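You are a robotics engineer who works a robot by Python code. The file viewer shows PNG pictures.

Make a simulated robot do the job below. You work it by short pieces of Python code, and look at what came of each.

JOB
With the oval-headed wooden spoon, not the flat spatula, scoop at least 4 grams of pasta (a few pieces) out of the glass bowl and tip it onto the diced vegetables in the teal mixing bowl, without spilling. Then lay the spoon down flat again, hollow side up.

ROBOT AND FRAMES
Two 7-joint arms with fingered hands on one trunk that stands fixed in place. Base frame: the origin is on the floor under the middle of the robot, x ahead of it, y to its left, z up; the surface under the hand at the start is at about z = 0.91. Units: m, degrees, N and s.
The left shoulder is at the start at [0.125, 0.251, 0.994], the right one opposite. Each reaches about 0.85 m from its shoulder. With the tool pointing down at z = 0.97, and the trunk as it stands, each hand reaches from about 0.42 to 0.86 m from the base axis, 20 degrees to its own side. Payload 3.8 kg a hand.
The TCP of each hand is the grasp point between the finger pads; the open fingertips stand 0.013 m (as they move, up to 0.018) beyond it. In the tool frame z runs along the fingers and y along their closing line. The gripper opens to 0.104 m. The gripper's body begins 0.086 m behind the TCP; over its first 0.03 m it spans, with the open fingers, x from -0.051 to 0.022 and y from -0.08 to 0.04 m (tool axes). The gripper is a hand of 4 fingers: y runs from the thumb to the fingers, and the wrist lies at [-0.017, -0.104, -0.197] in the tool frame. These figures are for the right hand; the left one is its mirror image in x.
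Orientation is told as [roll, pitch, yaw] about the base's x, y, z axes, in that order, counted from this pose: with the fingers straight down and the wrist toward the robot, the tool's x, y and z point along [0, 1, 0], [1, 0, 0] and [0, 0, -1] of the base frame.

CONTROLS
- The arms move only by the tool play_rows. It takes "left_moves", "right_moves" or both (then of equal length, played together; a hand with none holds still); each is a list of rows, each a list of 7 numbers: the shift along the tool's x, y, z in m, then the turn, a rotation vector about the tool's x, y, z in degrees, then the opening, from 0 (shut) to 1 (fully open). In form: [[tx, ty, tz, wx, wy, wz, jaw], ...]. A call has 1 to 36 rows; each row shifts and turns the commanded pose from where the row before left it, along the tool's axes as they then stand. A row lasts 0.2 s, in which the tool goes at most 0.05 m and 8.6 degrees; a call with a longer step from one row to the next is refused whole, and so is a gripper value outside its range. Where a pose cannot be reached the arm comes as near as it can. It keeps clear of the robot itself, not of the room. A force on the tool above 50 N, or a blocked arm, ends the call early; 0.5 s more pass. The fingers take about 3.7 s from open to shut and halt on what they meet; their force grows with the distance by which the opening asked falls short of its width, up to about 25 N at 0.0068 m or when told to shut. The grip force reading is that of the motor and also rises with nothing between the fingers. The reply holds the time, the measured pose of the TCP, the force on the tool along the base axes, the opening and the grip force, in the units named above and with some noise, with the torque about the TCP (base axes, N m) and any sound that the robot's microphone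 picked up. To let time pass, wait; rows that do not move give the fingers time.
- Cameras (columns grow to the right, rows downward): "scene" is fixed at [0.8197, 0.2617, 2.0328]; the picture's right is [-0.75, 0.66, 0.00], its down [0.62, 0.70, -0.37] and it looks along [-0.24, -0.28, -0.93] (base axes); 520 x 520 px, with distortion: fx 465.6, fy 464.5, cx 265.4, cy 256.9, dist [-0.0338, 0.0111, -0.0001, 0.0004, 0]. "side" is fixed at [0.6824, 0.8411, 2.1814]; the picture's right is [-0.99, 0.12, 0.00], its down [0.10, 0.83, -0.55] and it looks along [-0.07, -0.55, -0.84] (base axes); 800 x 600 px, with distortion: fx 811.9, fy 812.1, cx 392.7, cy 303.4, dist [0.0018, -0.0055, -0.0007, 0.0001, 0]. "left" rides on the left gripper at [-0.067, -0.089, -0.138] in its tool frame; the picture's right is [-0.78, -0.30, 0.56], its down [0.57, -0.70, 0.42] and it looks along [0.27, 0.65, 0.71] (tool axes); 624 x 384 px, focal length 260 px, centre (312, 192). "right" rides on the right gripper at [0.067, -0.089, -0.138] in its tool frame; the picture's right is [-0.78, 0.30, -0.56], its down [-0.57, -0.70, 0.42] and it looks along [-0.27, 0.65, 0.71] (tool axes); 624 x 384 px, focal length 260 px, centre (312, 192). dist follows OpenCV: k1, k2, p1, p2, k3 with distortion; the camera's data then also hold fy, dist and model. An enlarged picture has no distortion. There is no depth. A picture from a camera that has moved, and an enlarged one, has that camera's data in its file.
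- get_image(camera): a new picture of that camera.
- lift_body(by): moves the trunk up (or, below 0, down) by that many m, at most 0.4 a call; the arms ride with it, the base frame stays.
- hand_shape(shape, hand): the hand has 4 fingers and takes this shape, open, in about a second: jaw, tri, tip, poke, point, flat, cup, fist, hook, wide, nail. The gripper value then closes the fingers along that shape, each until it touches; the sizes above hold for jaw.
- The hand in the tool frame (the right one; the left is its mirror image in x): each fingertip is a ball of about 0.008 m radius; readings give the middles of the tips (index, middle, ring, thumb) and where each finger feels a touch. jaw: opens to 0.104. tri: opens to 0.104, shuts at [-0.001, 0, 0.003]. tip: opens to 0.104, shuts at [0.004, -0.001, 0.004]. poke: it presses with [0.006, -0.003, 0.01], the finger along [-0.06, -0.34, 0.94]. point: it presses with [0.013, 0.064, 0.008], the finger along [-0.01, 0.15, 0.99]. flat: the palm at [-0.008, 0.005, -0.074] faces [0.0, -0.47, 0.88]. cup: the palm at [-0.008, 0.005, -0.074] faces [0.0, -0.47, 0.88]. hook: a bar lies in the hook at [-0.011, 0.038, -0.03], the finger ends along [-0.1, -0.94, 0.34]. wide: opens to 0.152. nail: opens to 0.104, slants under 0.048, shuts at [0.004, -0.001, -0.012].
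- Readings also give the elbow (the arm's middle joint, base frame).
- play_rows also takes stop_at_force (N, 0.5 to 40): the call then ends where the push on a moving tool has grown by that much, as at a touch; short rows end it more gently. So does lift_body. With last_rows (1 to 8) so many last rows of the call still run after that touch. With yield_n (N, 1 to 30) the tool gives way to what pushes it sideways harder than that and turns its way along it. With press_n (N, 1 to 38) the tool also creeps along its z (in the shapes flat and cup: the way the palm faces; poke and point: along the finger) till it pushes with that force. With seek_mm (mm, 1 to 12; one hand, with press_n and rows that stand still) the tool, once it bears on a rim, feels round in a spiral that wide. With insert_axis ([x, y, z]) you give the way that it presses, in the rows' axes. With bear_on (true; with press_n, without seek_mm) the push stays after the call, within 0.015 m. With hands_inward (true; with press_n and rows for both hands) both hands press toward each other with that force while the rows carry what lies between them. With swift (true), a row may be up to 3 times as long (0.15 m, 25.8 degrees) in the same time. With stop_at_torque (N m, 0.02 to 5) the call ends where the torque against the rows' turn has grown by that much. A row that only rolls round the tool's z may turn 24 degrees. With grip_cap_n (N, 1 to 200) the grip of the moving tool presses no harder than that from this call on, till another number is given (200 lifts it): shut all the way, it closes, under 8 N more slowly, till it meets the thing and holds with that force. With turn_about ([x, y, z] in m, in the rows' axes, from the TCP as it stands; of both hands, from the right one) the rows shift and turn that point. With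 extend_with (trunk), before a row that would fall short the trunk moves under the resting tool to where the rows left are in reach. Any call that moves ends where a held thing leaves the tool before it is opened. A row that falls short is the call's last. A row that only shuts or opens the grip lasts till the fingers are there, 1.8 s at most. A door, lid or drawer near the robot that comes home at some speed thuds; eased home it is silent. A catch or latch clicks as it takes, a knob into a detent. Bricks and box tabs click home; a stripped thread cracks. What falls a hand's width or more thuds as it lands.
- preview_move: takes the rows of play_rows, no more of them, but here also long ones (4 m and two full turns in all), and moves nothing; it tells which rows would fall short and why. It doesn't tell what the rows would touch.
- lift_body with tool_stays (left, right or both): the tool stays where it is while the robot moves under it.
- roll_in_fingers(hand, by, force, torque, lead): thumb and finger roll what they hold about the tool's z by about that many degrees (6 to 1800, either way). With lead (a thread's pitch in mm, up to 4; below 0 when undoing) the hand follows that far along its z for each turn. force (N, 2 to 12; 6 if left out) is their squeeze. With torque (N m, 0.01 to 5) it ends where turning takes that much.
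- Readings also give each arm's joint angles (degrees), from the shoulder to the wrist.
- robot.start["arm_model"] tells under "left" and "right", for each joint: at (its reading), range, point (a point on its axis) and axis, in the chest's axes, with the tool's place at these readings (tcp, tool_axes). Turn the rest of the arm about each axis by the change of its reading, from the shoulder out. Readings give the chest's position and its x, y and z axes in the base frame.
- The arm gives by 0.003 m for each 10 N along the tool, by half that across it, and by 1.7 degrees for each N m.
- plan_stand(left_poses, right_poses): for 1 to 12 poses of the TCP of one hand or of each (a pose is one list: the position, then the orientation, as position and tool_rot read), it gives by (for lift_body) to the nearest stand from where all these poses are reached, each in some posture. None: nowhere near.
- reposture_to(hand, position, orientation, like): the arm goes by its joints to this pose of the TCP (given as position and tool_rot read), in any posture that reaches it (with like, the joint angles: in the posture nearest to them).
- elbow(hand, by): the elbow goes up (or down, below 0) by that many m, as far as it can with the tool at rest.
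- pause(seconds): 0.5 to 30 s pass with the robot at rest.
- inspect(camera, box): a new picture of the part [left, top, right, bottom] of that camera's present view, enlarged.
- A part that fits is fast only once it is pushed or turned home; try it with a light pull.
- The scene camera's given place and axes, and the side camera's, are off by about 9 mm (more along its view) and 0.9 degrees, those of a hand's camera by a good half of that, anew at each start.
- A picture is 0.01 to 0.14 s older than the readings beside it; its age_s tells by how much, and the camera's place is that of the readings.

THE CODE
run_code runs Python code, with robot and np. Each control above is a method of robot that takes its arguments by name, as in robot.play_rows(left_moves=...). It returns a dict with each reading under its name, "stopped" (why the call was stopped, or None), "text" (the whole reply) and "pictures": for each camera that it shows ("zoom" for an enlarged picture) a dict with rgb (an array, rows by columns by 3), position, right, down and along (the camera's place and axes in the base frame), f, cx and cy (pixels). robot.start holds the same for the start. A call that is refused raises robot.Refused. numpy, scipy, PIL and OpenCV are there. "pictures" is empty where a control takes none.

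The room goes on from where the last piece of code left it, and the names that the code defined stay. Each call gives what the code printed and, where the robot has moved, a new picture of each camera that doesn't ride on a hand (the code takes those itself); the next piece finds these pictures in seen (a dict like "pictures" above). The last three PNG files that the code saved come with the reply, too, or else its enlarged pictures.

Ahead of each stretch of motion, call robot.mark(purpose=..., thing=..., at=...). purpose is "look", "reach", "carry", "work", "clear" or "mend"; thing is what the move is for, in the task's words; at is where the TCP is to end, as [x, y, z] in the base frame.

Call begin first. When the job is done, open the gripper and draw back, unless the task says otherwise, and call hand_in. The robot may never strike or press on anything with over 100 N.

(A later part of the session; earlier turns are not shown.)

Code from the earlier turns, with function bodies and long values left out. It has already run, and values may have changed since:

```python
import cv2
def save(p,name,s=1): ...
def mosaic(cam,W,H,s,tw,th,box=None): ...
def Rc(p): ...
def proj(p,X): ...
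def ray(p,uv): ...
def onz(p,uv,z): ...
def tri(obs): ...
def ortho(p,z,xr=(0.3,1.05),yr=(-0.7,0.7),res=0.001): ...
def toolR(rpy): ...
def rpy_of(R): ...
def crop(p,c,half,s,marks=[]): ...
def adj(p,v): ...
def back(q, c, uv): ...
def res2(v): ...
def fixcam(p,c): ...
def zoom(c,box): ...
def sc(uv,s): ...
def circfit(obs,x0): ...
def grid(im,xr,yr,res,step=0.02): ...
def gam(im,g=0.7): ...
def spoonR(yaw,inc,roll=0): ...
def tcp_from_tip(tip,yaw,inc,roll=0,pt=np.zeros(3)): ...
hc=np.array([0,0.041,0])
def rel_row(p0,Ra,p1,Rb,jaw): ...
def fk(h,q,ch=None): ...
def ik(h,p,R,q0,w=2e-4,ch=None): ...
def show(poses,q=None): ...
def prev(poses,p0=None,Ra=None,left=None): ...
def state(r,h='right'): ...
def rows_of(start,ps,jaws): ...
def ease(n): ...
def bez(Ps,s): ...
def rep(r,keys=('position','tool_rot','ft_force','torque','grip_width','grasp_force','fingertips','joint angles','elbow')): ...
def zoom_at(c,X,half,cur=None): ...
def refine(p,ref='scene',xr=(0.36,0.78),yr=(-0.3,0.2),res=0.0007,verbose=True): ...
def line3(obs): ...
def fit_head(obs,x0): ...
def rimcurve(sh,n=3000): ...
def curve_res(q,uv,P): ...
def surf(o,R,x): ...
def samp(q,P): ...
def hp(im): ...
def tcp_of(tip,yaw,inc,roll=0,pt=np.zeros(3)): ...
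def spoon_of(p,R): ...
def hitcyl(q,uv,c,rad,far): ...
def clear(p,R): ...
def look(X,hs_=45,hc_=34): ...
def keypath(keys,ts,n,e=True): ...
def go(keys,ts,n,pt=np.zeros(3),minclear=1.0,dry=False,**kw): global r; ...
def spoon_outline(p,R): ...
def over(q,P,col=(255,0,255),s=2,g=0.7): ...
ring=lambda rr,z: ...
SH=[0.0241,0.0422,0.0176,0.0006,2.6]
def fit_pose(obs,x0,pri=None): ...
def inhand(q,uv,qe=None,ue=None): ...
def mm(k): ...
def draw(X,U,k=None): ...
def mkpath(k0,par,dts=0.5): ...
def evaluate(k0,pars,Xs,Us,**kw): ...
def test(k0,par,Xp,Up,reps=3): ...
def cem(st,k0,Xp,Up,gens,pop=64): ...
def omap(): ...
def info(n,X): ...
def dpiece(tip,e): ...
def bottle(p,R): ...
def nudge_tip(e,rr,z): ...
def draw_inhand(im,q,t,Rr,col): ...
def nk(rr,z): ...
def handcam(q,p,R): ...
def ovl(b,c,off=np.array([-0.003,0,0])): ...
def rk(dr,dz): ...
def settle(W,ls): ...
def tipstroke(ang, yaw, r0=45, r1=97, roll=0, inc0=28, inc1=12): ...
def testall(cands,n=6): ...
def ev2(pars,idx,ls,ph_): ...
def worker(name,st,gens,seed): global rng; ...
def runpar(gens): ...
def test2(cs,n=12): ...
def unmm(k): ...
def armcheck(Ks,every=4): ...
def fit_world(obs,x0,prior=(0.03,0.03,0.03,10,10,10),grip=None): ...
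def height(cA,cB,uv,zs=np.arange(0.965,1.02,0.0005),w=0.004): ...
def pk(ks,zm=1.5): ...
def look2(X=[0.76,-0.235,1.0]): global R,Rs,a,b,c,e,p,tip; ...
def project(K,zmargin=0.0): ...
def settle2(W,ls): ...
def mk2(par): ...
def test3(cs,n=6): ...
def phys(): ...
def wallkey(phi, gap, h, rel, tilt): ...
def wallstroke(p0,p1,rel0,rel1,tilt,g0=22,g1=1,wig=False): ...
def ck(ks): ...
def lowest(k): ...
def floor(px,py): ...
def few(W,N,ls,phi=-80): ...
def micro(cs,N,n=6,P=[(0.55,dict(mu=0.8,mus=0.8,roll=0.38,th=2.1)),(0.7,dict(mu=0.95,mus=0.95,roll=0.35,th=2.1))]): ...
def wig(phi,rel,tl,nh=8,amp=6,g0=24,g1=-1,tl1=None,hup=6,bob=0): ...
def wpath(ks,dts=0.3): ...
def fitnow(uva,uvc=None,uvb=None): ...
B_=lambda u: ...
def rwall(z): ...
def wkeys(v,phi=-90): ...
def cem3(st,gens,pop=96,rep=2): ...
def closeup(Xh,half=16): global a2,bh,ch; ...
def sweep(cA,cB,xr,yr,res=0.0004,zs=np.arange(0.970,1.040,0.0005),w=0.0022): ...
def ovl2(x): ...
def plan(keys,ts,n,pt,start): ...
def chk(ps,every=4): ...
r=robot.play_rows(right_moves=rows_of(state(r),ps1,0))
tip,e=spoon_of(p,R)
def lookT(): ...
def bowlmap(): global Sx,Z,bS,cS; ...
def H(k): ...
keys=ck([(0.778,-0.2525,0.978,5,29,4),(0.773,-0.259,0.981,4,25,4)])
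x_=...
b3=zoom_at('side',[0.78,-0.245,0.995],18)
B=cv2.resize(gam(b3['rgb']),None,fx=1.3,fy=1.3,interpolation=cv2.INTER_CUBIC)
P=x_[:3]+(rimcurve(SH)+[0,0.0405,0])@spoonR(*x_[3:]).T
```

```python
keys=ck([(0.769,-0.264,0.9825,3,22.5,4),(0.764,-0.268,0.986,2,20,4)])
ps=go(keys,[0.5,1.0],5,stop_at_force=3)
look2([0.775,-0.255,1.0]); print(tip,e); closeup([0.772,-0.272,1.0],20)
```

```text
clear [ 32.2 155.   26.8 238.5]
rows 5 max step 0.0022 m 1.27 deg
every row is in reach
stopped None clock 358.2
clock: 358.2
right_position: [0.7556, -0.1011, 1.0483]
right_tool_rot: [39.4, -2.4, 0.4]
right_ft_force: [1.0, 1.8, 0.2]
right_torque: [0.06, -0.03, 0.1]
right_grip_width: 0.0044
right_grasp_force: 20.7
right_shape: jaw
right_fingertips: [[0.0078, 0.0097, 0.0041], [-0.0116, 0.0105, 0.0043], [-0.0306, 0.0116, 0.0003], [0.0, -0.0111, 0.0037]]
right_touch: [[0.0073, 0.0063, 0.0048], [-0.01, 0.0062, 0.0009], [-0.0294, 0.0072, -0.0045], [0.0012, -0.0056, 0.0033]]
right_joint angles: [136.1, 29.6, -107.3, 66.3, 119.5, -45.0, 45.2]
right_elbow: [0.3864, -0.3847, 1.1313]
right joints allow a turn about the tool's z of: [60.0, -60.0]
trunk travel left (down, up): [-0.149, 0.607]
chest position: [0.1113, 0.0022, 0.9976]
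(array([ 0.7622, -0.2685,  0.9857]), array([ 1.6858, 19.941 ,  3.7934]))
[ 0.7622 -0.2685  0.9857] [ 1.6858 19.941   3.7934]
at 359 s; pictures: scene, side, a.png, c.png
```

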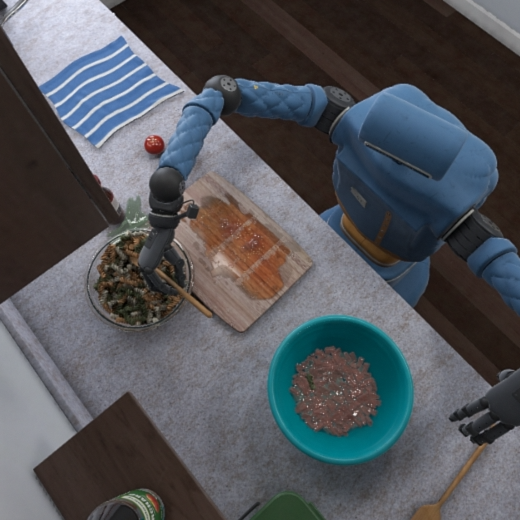

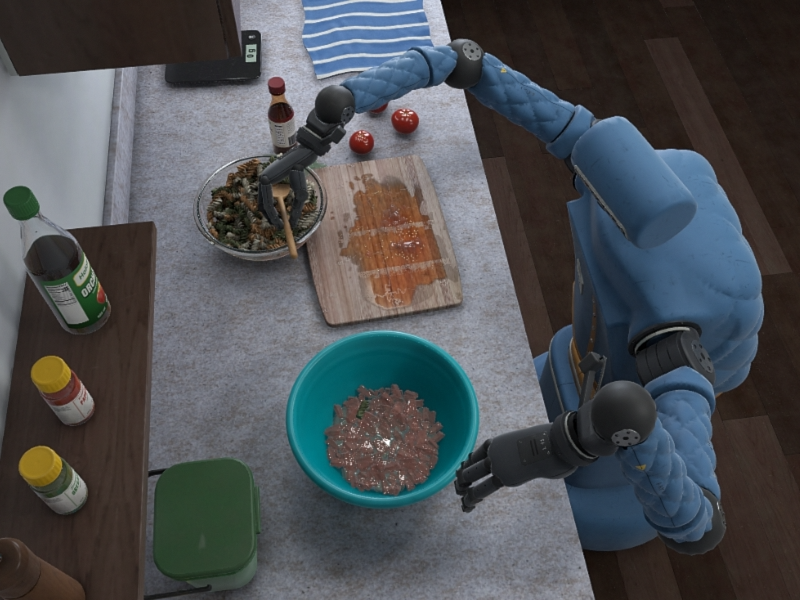

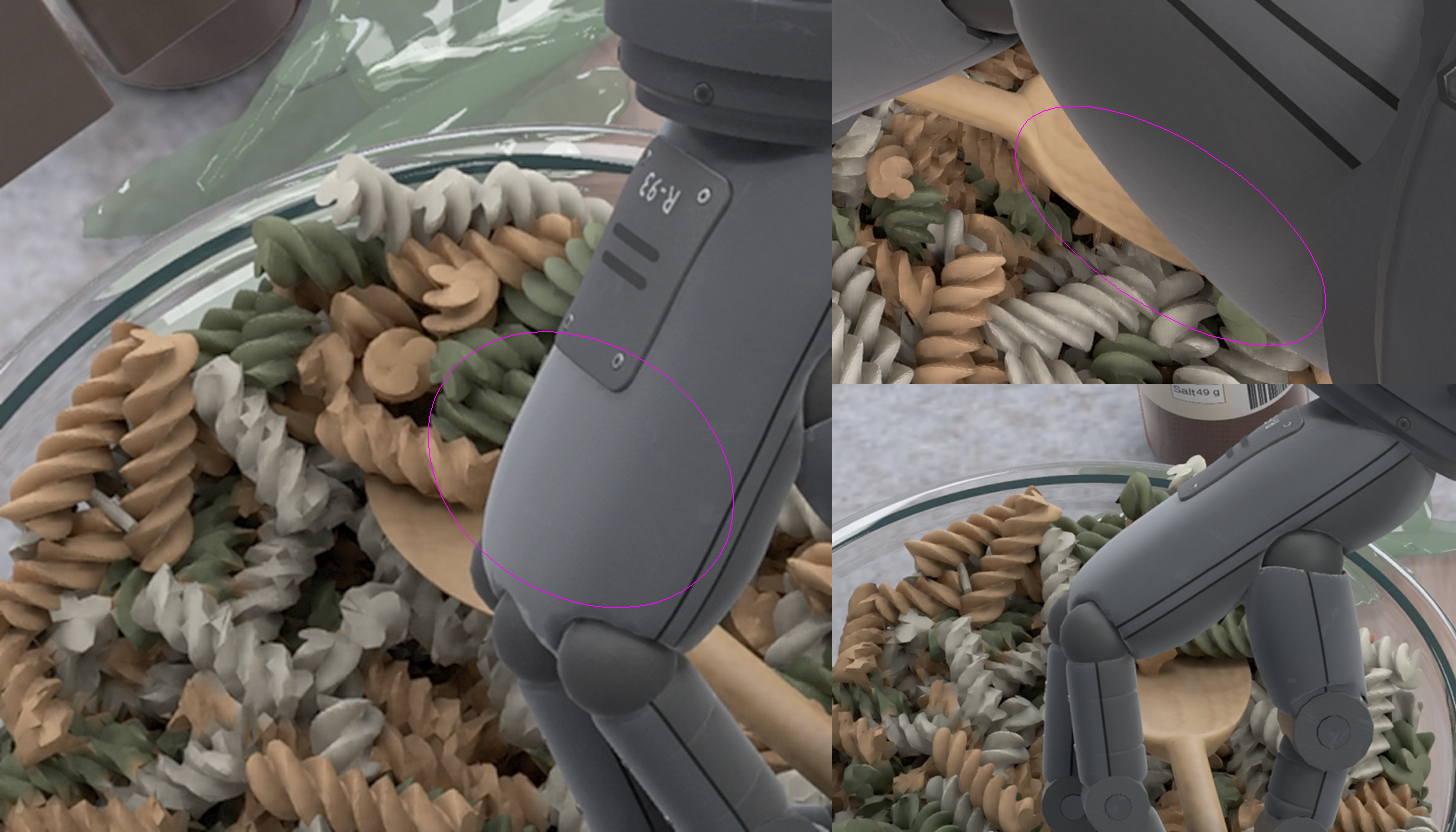

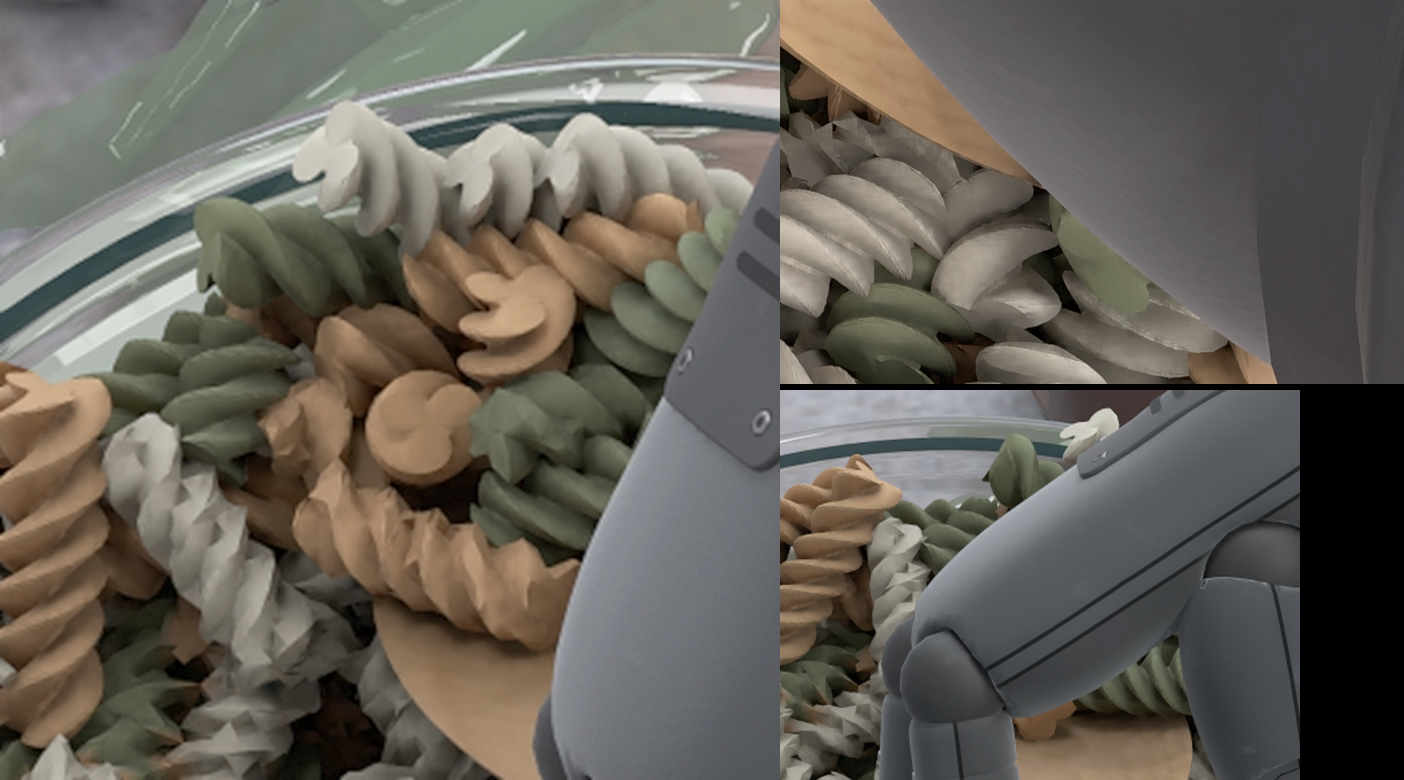

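```python
x_=fitnow([(1026,88),(1038,76),(1035,168),(1062,198),(1100,225),(1150,253),(1195,272)],[(366,485),(378,525),(415,567),(480,607)],[(1251,685),(1247,662),(1238,718),(1205,735),(1155,735)])
print(tip,e); ovl2(x_)
```

```text
true [ 0.7752 -0.269   0.992   7.0045 18.2923 10.7454] 2.6 lowest [ 0.7686 -0.2661  0.9851]
[ 0.7622 -0.2685  0.9857] [ 1.6858 19.941   3.7934]
at 359 s; pictures: a.png
```

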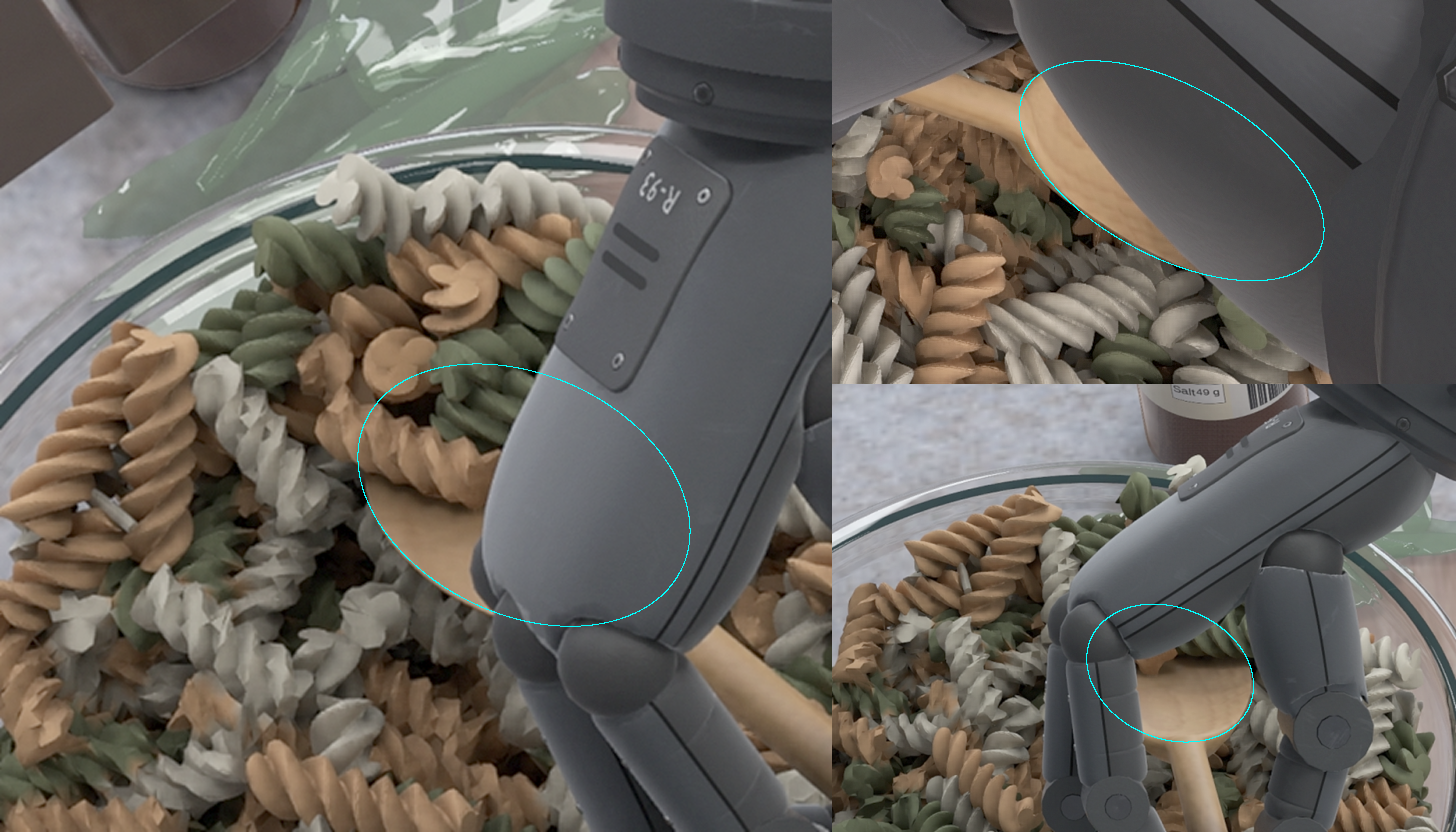

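```python
keys=[(0.7725,-0.2675,0.992,4,15,1),(0.7745,-0.263,1.008,6,9,-2),(0.776,-0.252,1.030,10,2,-2)]
pe,_=tcp_of(keys[-1][:3],*keys[-1][3:]); robot.mark(purpose='carry',thing='pasta on the spoon',at=[float(v) for v in pe])
ps=go(keys,[0.35,0.67,1.0],14)
look2([0.77,-0.245,1.015]); print(tip,e)
```

```text
clear [ 16.  107.9   9.1 208.4]
rows 14 max step 0.0035 m 2.09 deg
every row is in reach
stopped None clock 362.5
clock: 362.5
right_position: [0.7445, -0.0761, 1.039]
right_tool_rot: [21.5, 3.0, 10.0]
right_ft_force: [0.7, -1.1, -0.7]
right_torque: [0.02, 0.0, 0.03]
right_grip_width: 0.0043
right_grasp_force: 20.0
right_shape: jaw
right_fingertips: [[0.0078, 0.0097, 0.0041], [-0.0112, 0.0102, 0.0038], [-0.0299, 0.0088, 0.0003], [0.0, -0.0111, 0.0037]]
right_touch: [[0.0068, 0.0055, 0.004], [-0.0106, 0.0058, 0.0005], [-0.0291, 0.0045, -0.0044], [0.0008, -0.0059, 0.0028]]
right_joint angles: [136.1, 16.3, -105.5, 50.0, 119.3, -63.9, 30.2]
right_elbow: [0.4057, -0.3122, 1.1448]
right joints allow a turn about the tool's z of: [40.0, -40.0]
trunk travel left (down, up): [-0.149, 0.607]
chest position: [0.1113, 0.0024, 0.9976]
(array([ 0.7779, -0.2516,  1.0306]), array([10.2802,  2.0946, -1.889 ]))
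[ 0.7779 -0.2516  1.0306] [10.2802  2.0946 -1.889 ]
at 362 s; pictures: scene, side, a.png
```

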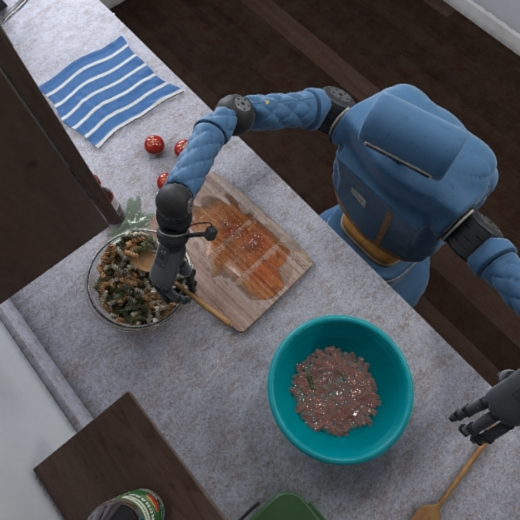

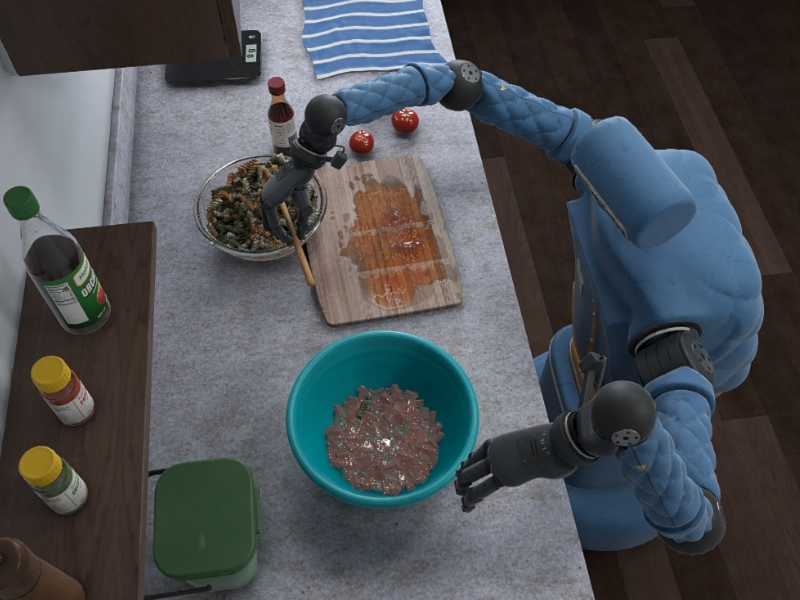

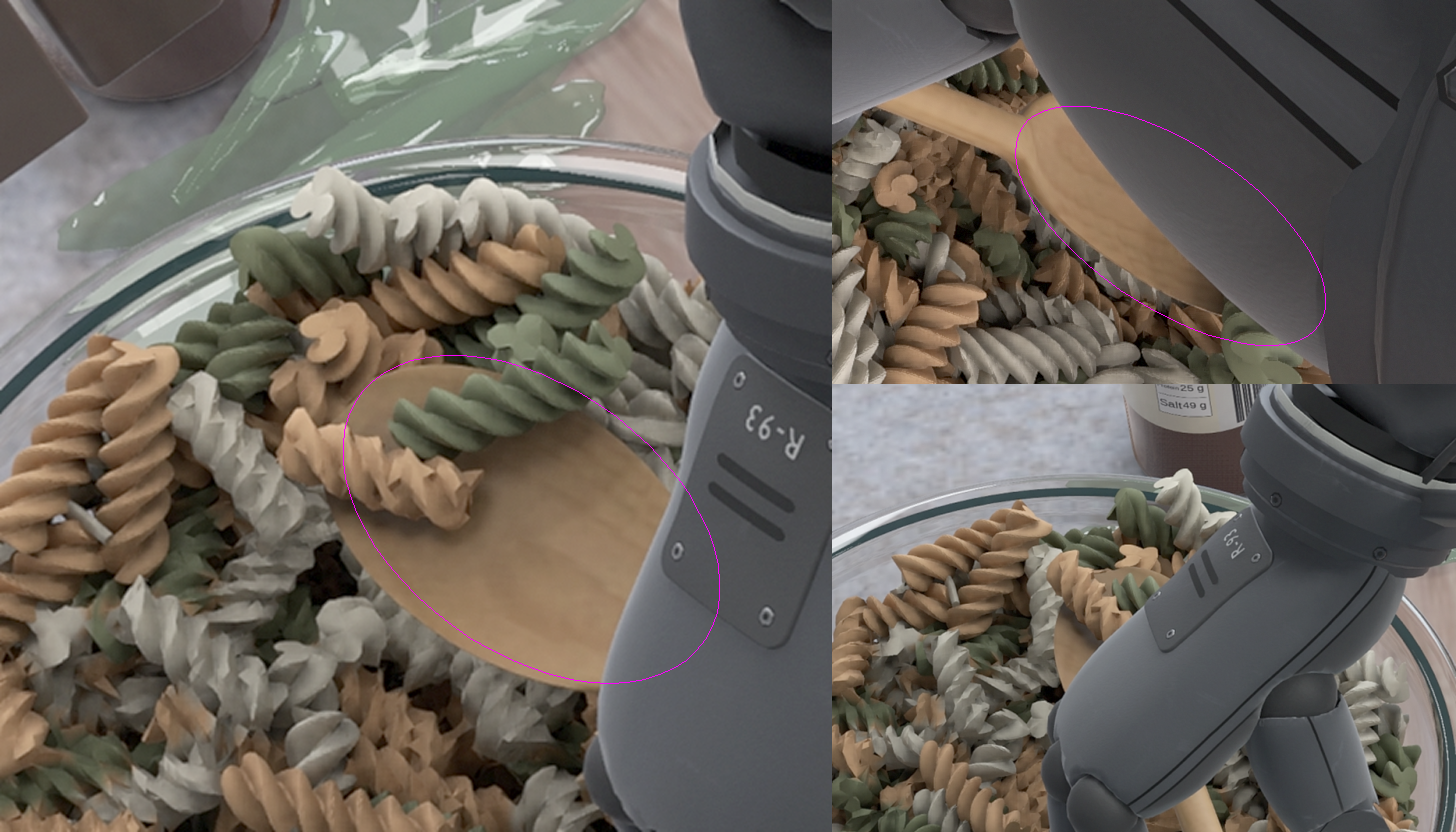

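```python
x_=fitnow([(1032,100),(1050,93),(1035,190),(1062,222),(1100,254),(1150,284),(1215,311)],[(332,510),(352,555),(400,607),(480,660),(580,689),(370,380),(420,364),(470,367),(620,440),(660,482)],[(1056,635),(1060,680),(1105,571),(1140,569)])
print(tip,e); ovl2(x_)
c3=zoom_at('scene',[0.765,-0.228,1.035],15); C=cv2.resize(gam(c3['rgb']),None,fx=1.8,fy=1.8,interpolation=cv2.INTER_CUBIC)
P=x_[:3]+(rimcurve(SH)+[0,0.0405,0])@spoonR(*x_[3:]).T
cv2.polylines(C,[np.round((proj(c3,P+[0,0,0.006])+0.5)*1.8).astype(np.int32)],True,(0,255,255),1); save(C,'b.png')
```

```text
true [ 0.7806 -0.2498  1.0338 12.1574  1.2481 -3.9839] 2.1 lowest [ 0.7808 -0.2168  1.023 ]
[ 0.7779 -0.2516  1.0306] [10.2802  2.0946 -1.889 ]
at 362 s; pictures: a.png, b.png
```

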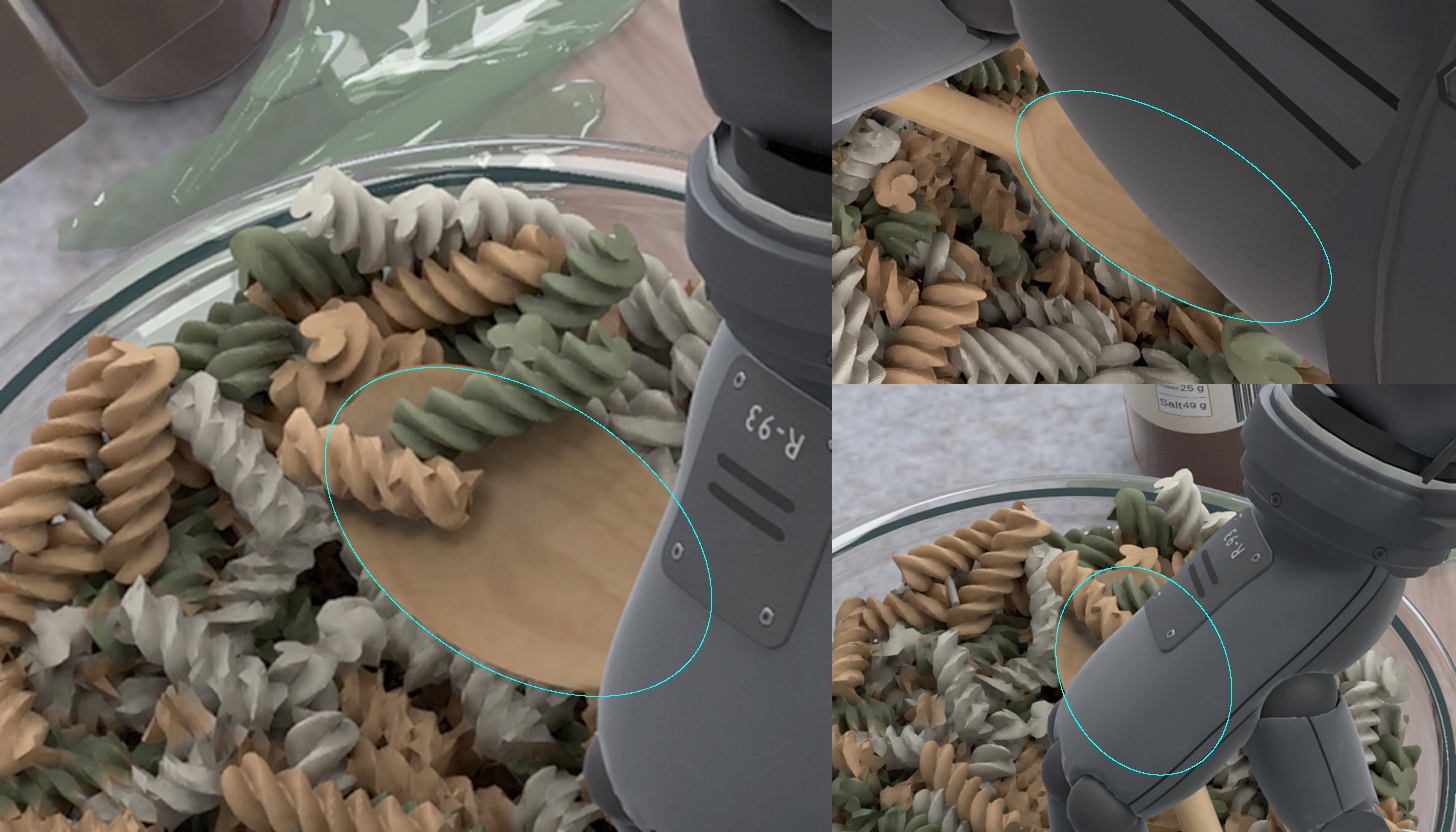

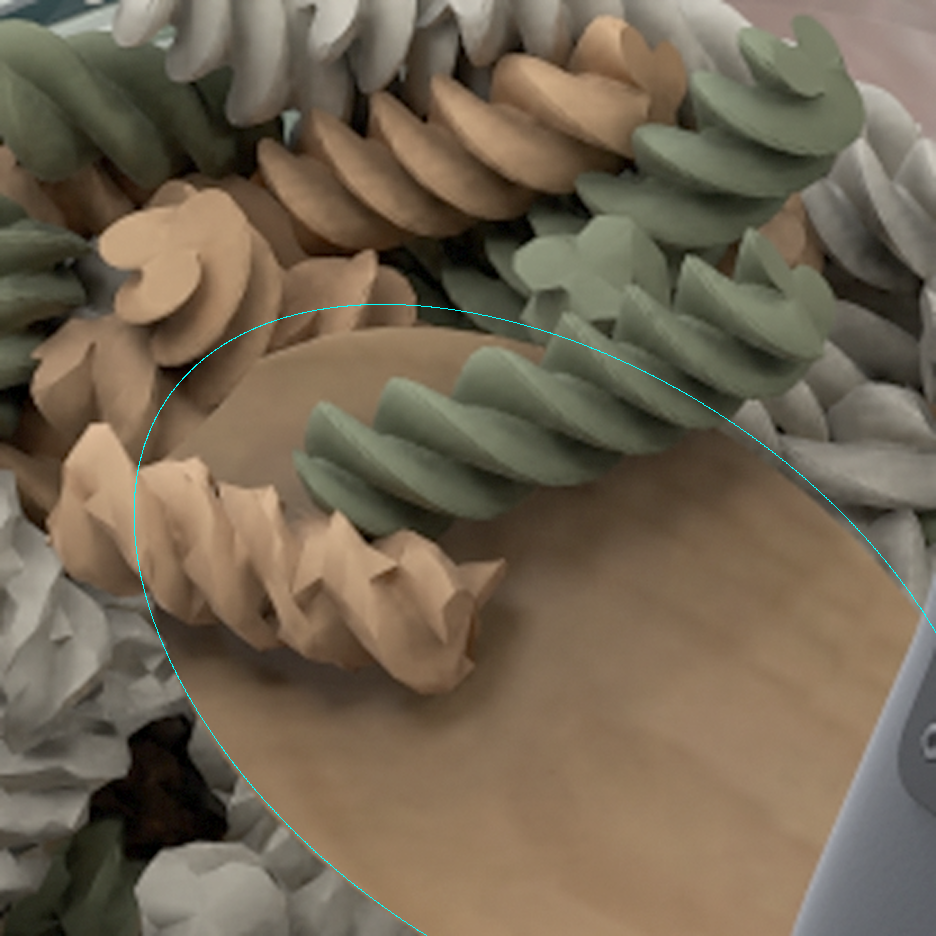

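```python
carry=[(0.767,-0.175,1.056,17,2,-2),(0.722,-0.055,1.066,41,2,-2),(0.648,0.085,1.072,66,2,-2),(0.596,0.205,1.070,83,2,0)]
ps1=plan(carry,[0.17,0.42,0.72,1.0],36,hc,state(r))
tipk=[(0.590,0.255,1.058,86,7,11),(0.592,0.285,1.030,88,20,22),(0.596,0.298,1.008,88,33,32),(0.599,0.301,1.002,88,40,37)]
ps2=plan(tipk,[0.3,0.58,0.83,1.0],18,hc,ps1[-1])
print(np.array([clear(*x) for x in ps1]).min(0),np.array([clear(*x) for x in ps2]).min(0), [clear(*x)[2] for x in ps1[:8]])
print(robot.preview_move(right_moves=rows_of(state(r),ps1[1::2]+ps2,0))['text'][:500])
print(robot.preview_move(right_moves=rows_of(state(r),ps1,0))['text'][:300])
```

```text
[19.9 23.1 12.6 18.4] [300.3  20.3 208.5  15. ] [np.float64(12.6), np.float64(15.6), np.float64(18.3), np.float64(20.1), np.float64(22.5), np.float64(25.6), np.float64(29.4), np.float64(33.8)]
rows 36 max step 0.0397 m 7.23 deg
every row is in reach
right fingertips at the last pose, as now bent (base frame): [[0.492, 0.312, 1.099], [0.502, 0.315, 1.083], [0.515, 0.316, 1.069], [0.488, 0.296, 1.084]]
rows 36 max step 0.0199 m 3.64 deg
every row is in reach
right fingertips at the last pose, as now bent (base frame): [[0.452, 0.232, 1.074], [0.47, 0.23, 1.067], [0.488, 0.226, 1.063], [0.457, 0.211, 1.073]]
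at 362 s; pictures: scene, side
```

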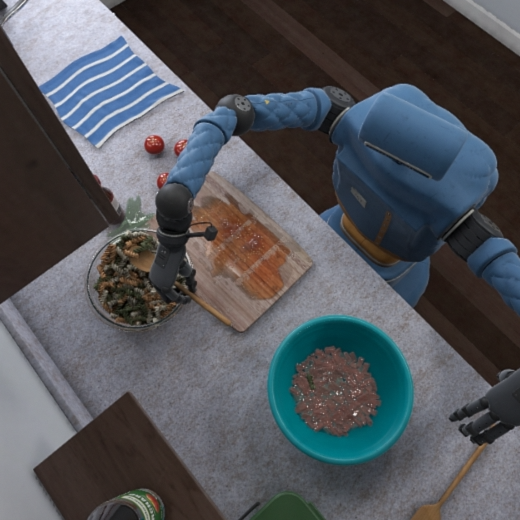

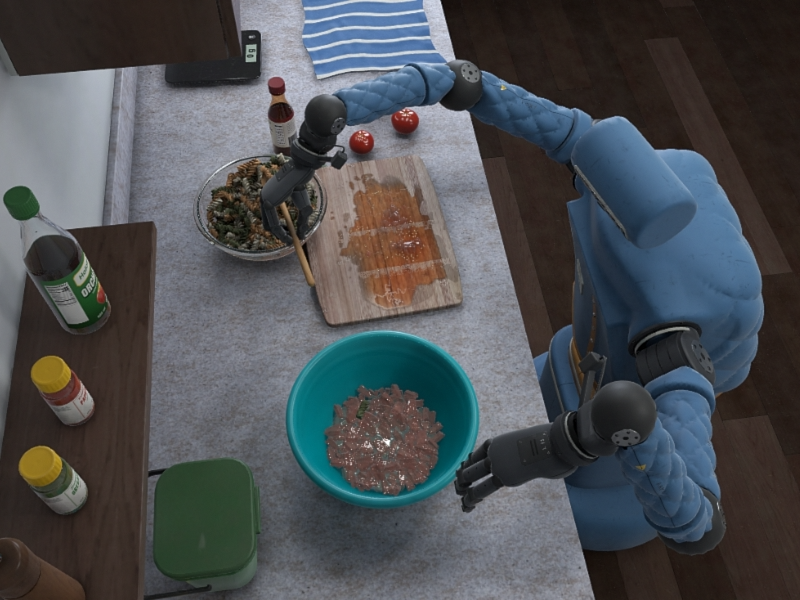

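```python
robot.mark(purpose='carry',thing='pasta on the spoon, to the teal mixing bowl',at=[float(v) for v in ps1[-1][0]])
r=robot.play_rows(right_moves=rows_of(state(r),ps1,0)); rep(r); p,R=state(r); tip,e=spoon_of(p,R); print(tip,e)
lookT()
```

```text
rows 36 max step 0.0199 m 3.64 deg
stopped None clock 370.0
clock: 370.0
right_position: [0.4585, 0.2216, 1.0759]
right_tool_rot: [21.4, 1.5, 82.5]
right_ft_force: [-0.6, -0.4, 0.1]
right_torque: [0.06, 0.03, 0.02]
right_grip_width: 0.0043
right_grasp_force: 19.9
right_shape: jaw
right_fingertips: [[0.0078, 0.0097, 0.0041], [-0.0112, 0.0102, 0.0038], [-0.0299, 0.0088, 0.0003], [0.0, -0.0111, 0.0037]]
right_touch: [[0.0072, 0.0055, 0.0048], [-0.0105, 0.0056, 0.0004], [-0.0289, 0.0049, -0.0047], [0.0012, -0.0056, 0.0032]]
right_joint angles: [135.7, -17.1, -80.2, 41.7, 136.4, -80.1, -7.7]
right_elbow: [0.3844, -0.1256, 1.1461]
right joints allow a turn about the tool's z of: [60.0, -10.0]
trunk travel left (down, up): [-0.149, 0.607]
chest position: [0.1103, 0.0017, 0.9978]
[0.636  0.2009 1.0679] [82.8375  1.9866 -0.3886]
at 370 s; pictures: scene, side, a.png
```

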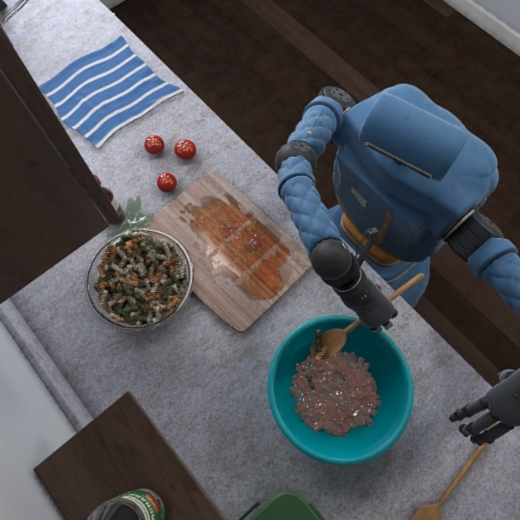

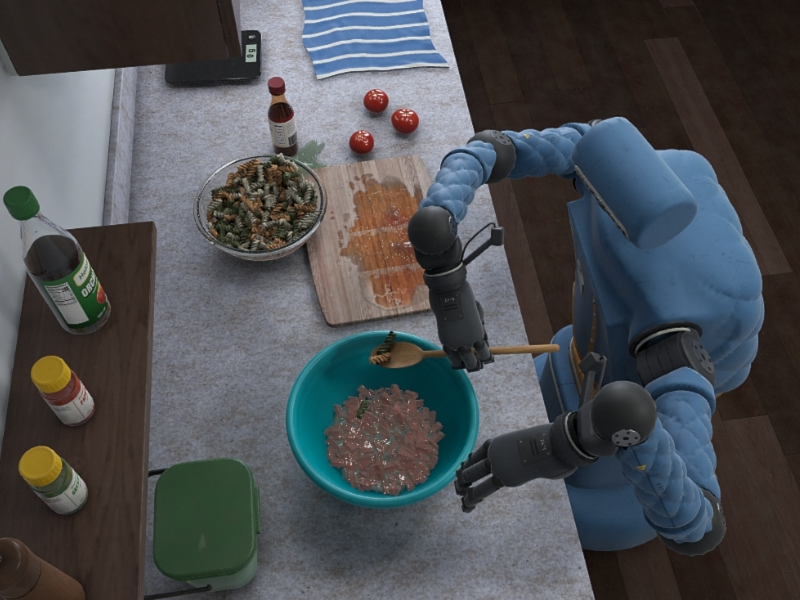

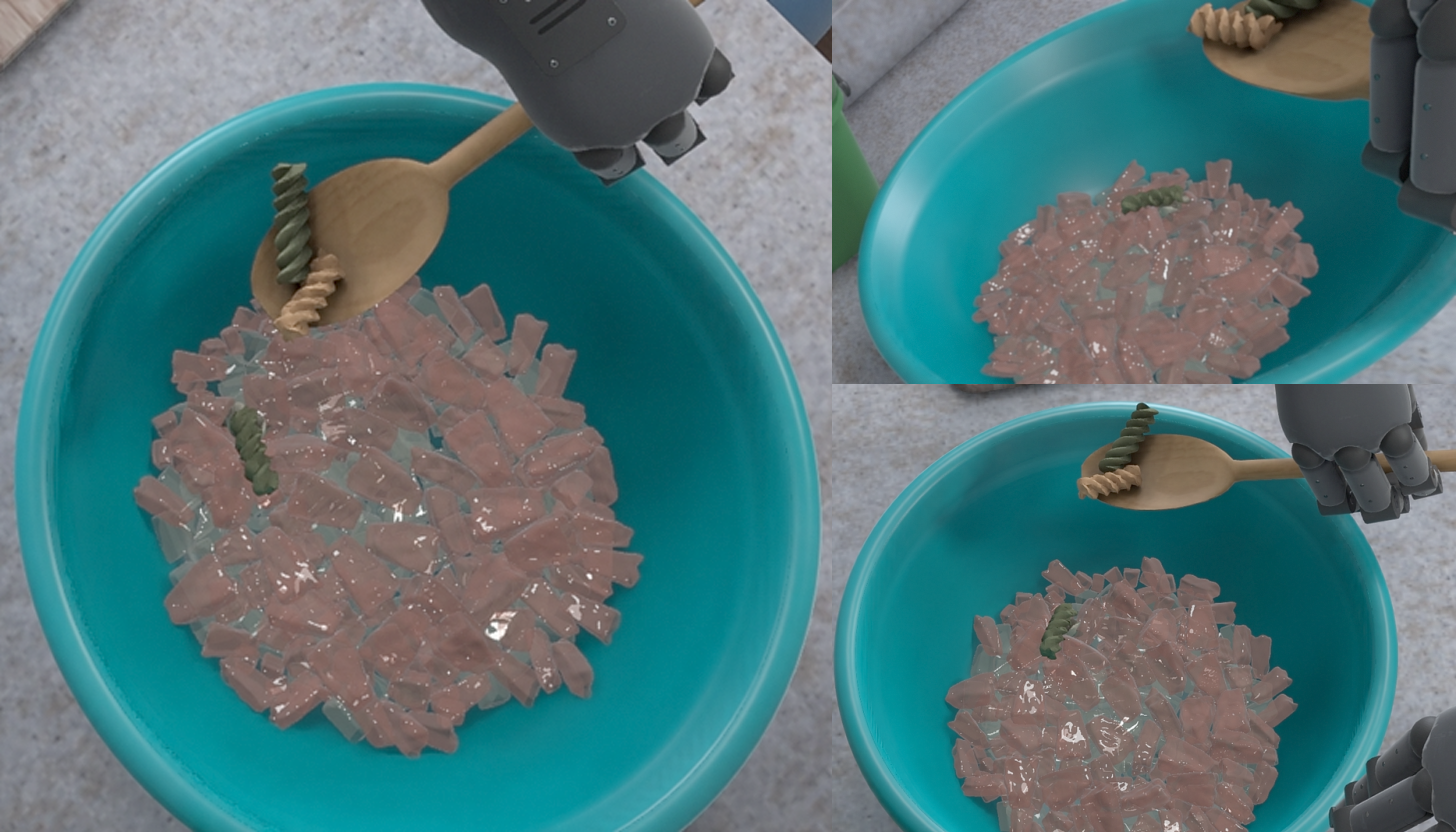

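```python
pe,_=tcp_of(tipk[-1][:3],*tipk[-1][3:],pt=hc); robot.mark(purpose='work',thing='pasta, tipped onto the diced vegetables',at=[float(v) for v in pe])
ps=go(tipk,[0.3,0.58,0.83,1.0],18,pt=hc,minclear=8)
lookT(); bowlmap()
```

```text
clear [301.1  20.3 208.5  15. ]
rows 18 max step 0.0076 m 4.53 deg
every row is in reach
stopped None clock 373.9
clock: 373.9
right_position: [0.4949, 0.3015, 1.0912]
right_tool_rot: [65.5, -26.4, 62.9]
right_ft_force: [-0.4, -0.7, -0.7]
right_torque: [-0.01, 0.01, -0.01]
right_grip_width: 0.0043
right_grasp_force: 19.8
right_shape: jaw
right_fingertips: [[0.0082, 0.0115, 0.0034], [-0.0112, 0.0102, 0.0038], [-0.0299, 0.0088, 0.0003], [0.0, -0.0111, 0.0037]]
right_touch: [[0.0069, 0.0058, 0.0043], [-0.0101, 0.0052, 0.0006], [-0.0292, 0.0051, -0.0041], [0.0008, -0.0066, 0.0033]]
right_joint angles: [111.4, -18.9, -68.2, 39.2, 153.1, -54.7, -14.3]
right_elbow: [0.4166, -0.1203, 1.0297]
right joints allow a turn about the tool's z of: [60.0, -10.0]
trunk travel left (down, up): [-0.149, 0.607]
chest position: [0.1105, 0.0016, 0.9979]
(array([0.6317, 0.2993, 0.976 ]), array([88.0945, 39.9503, 36.9521]))
at 374 s; pictures: scene, side, a.png, b.png, c.png
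```

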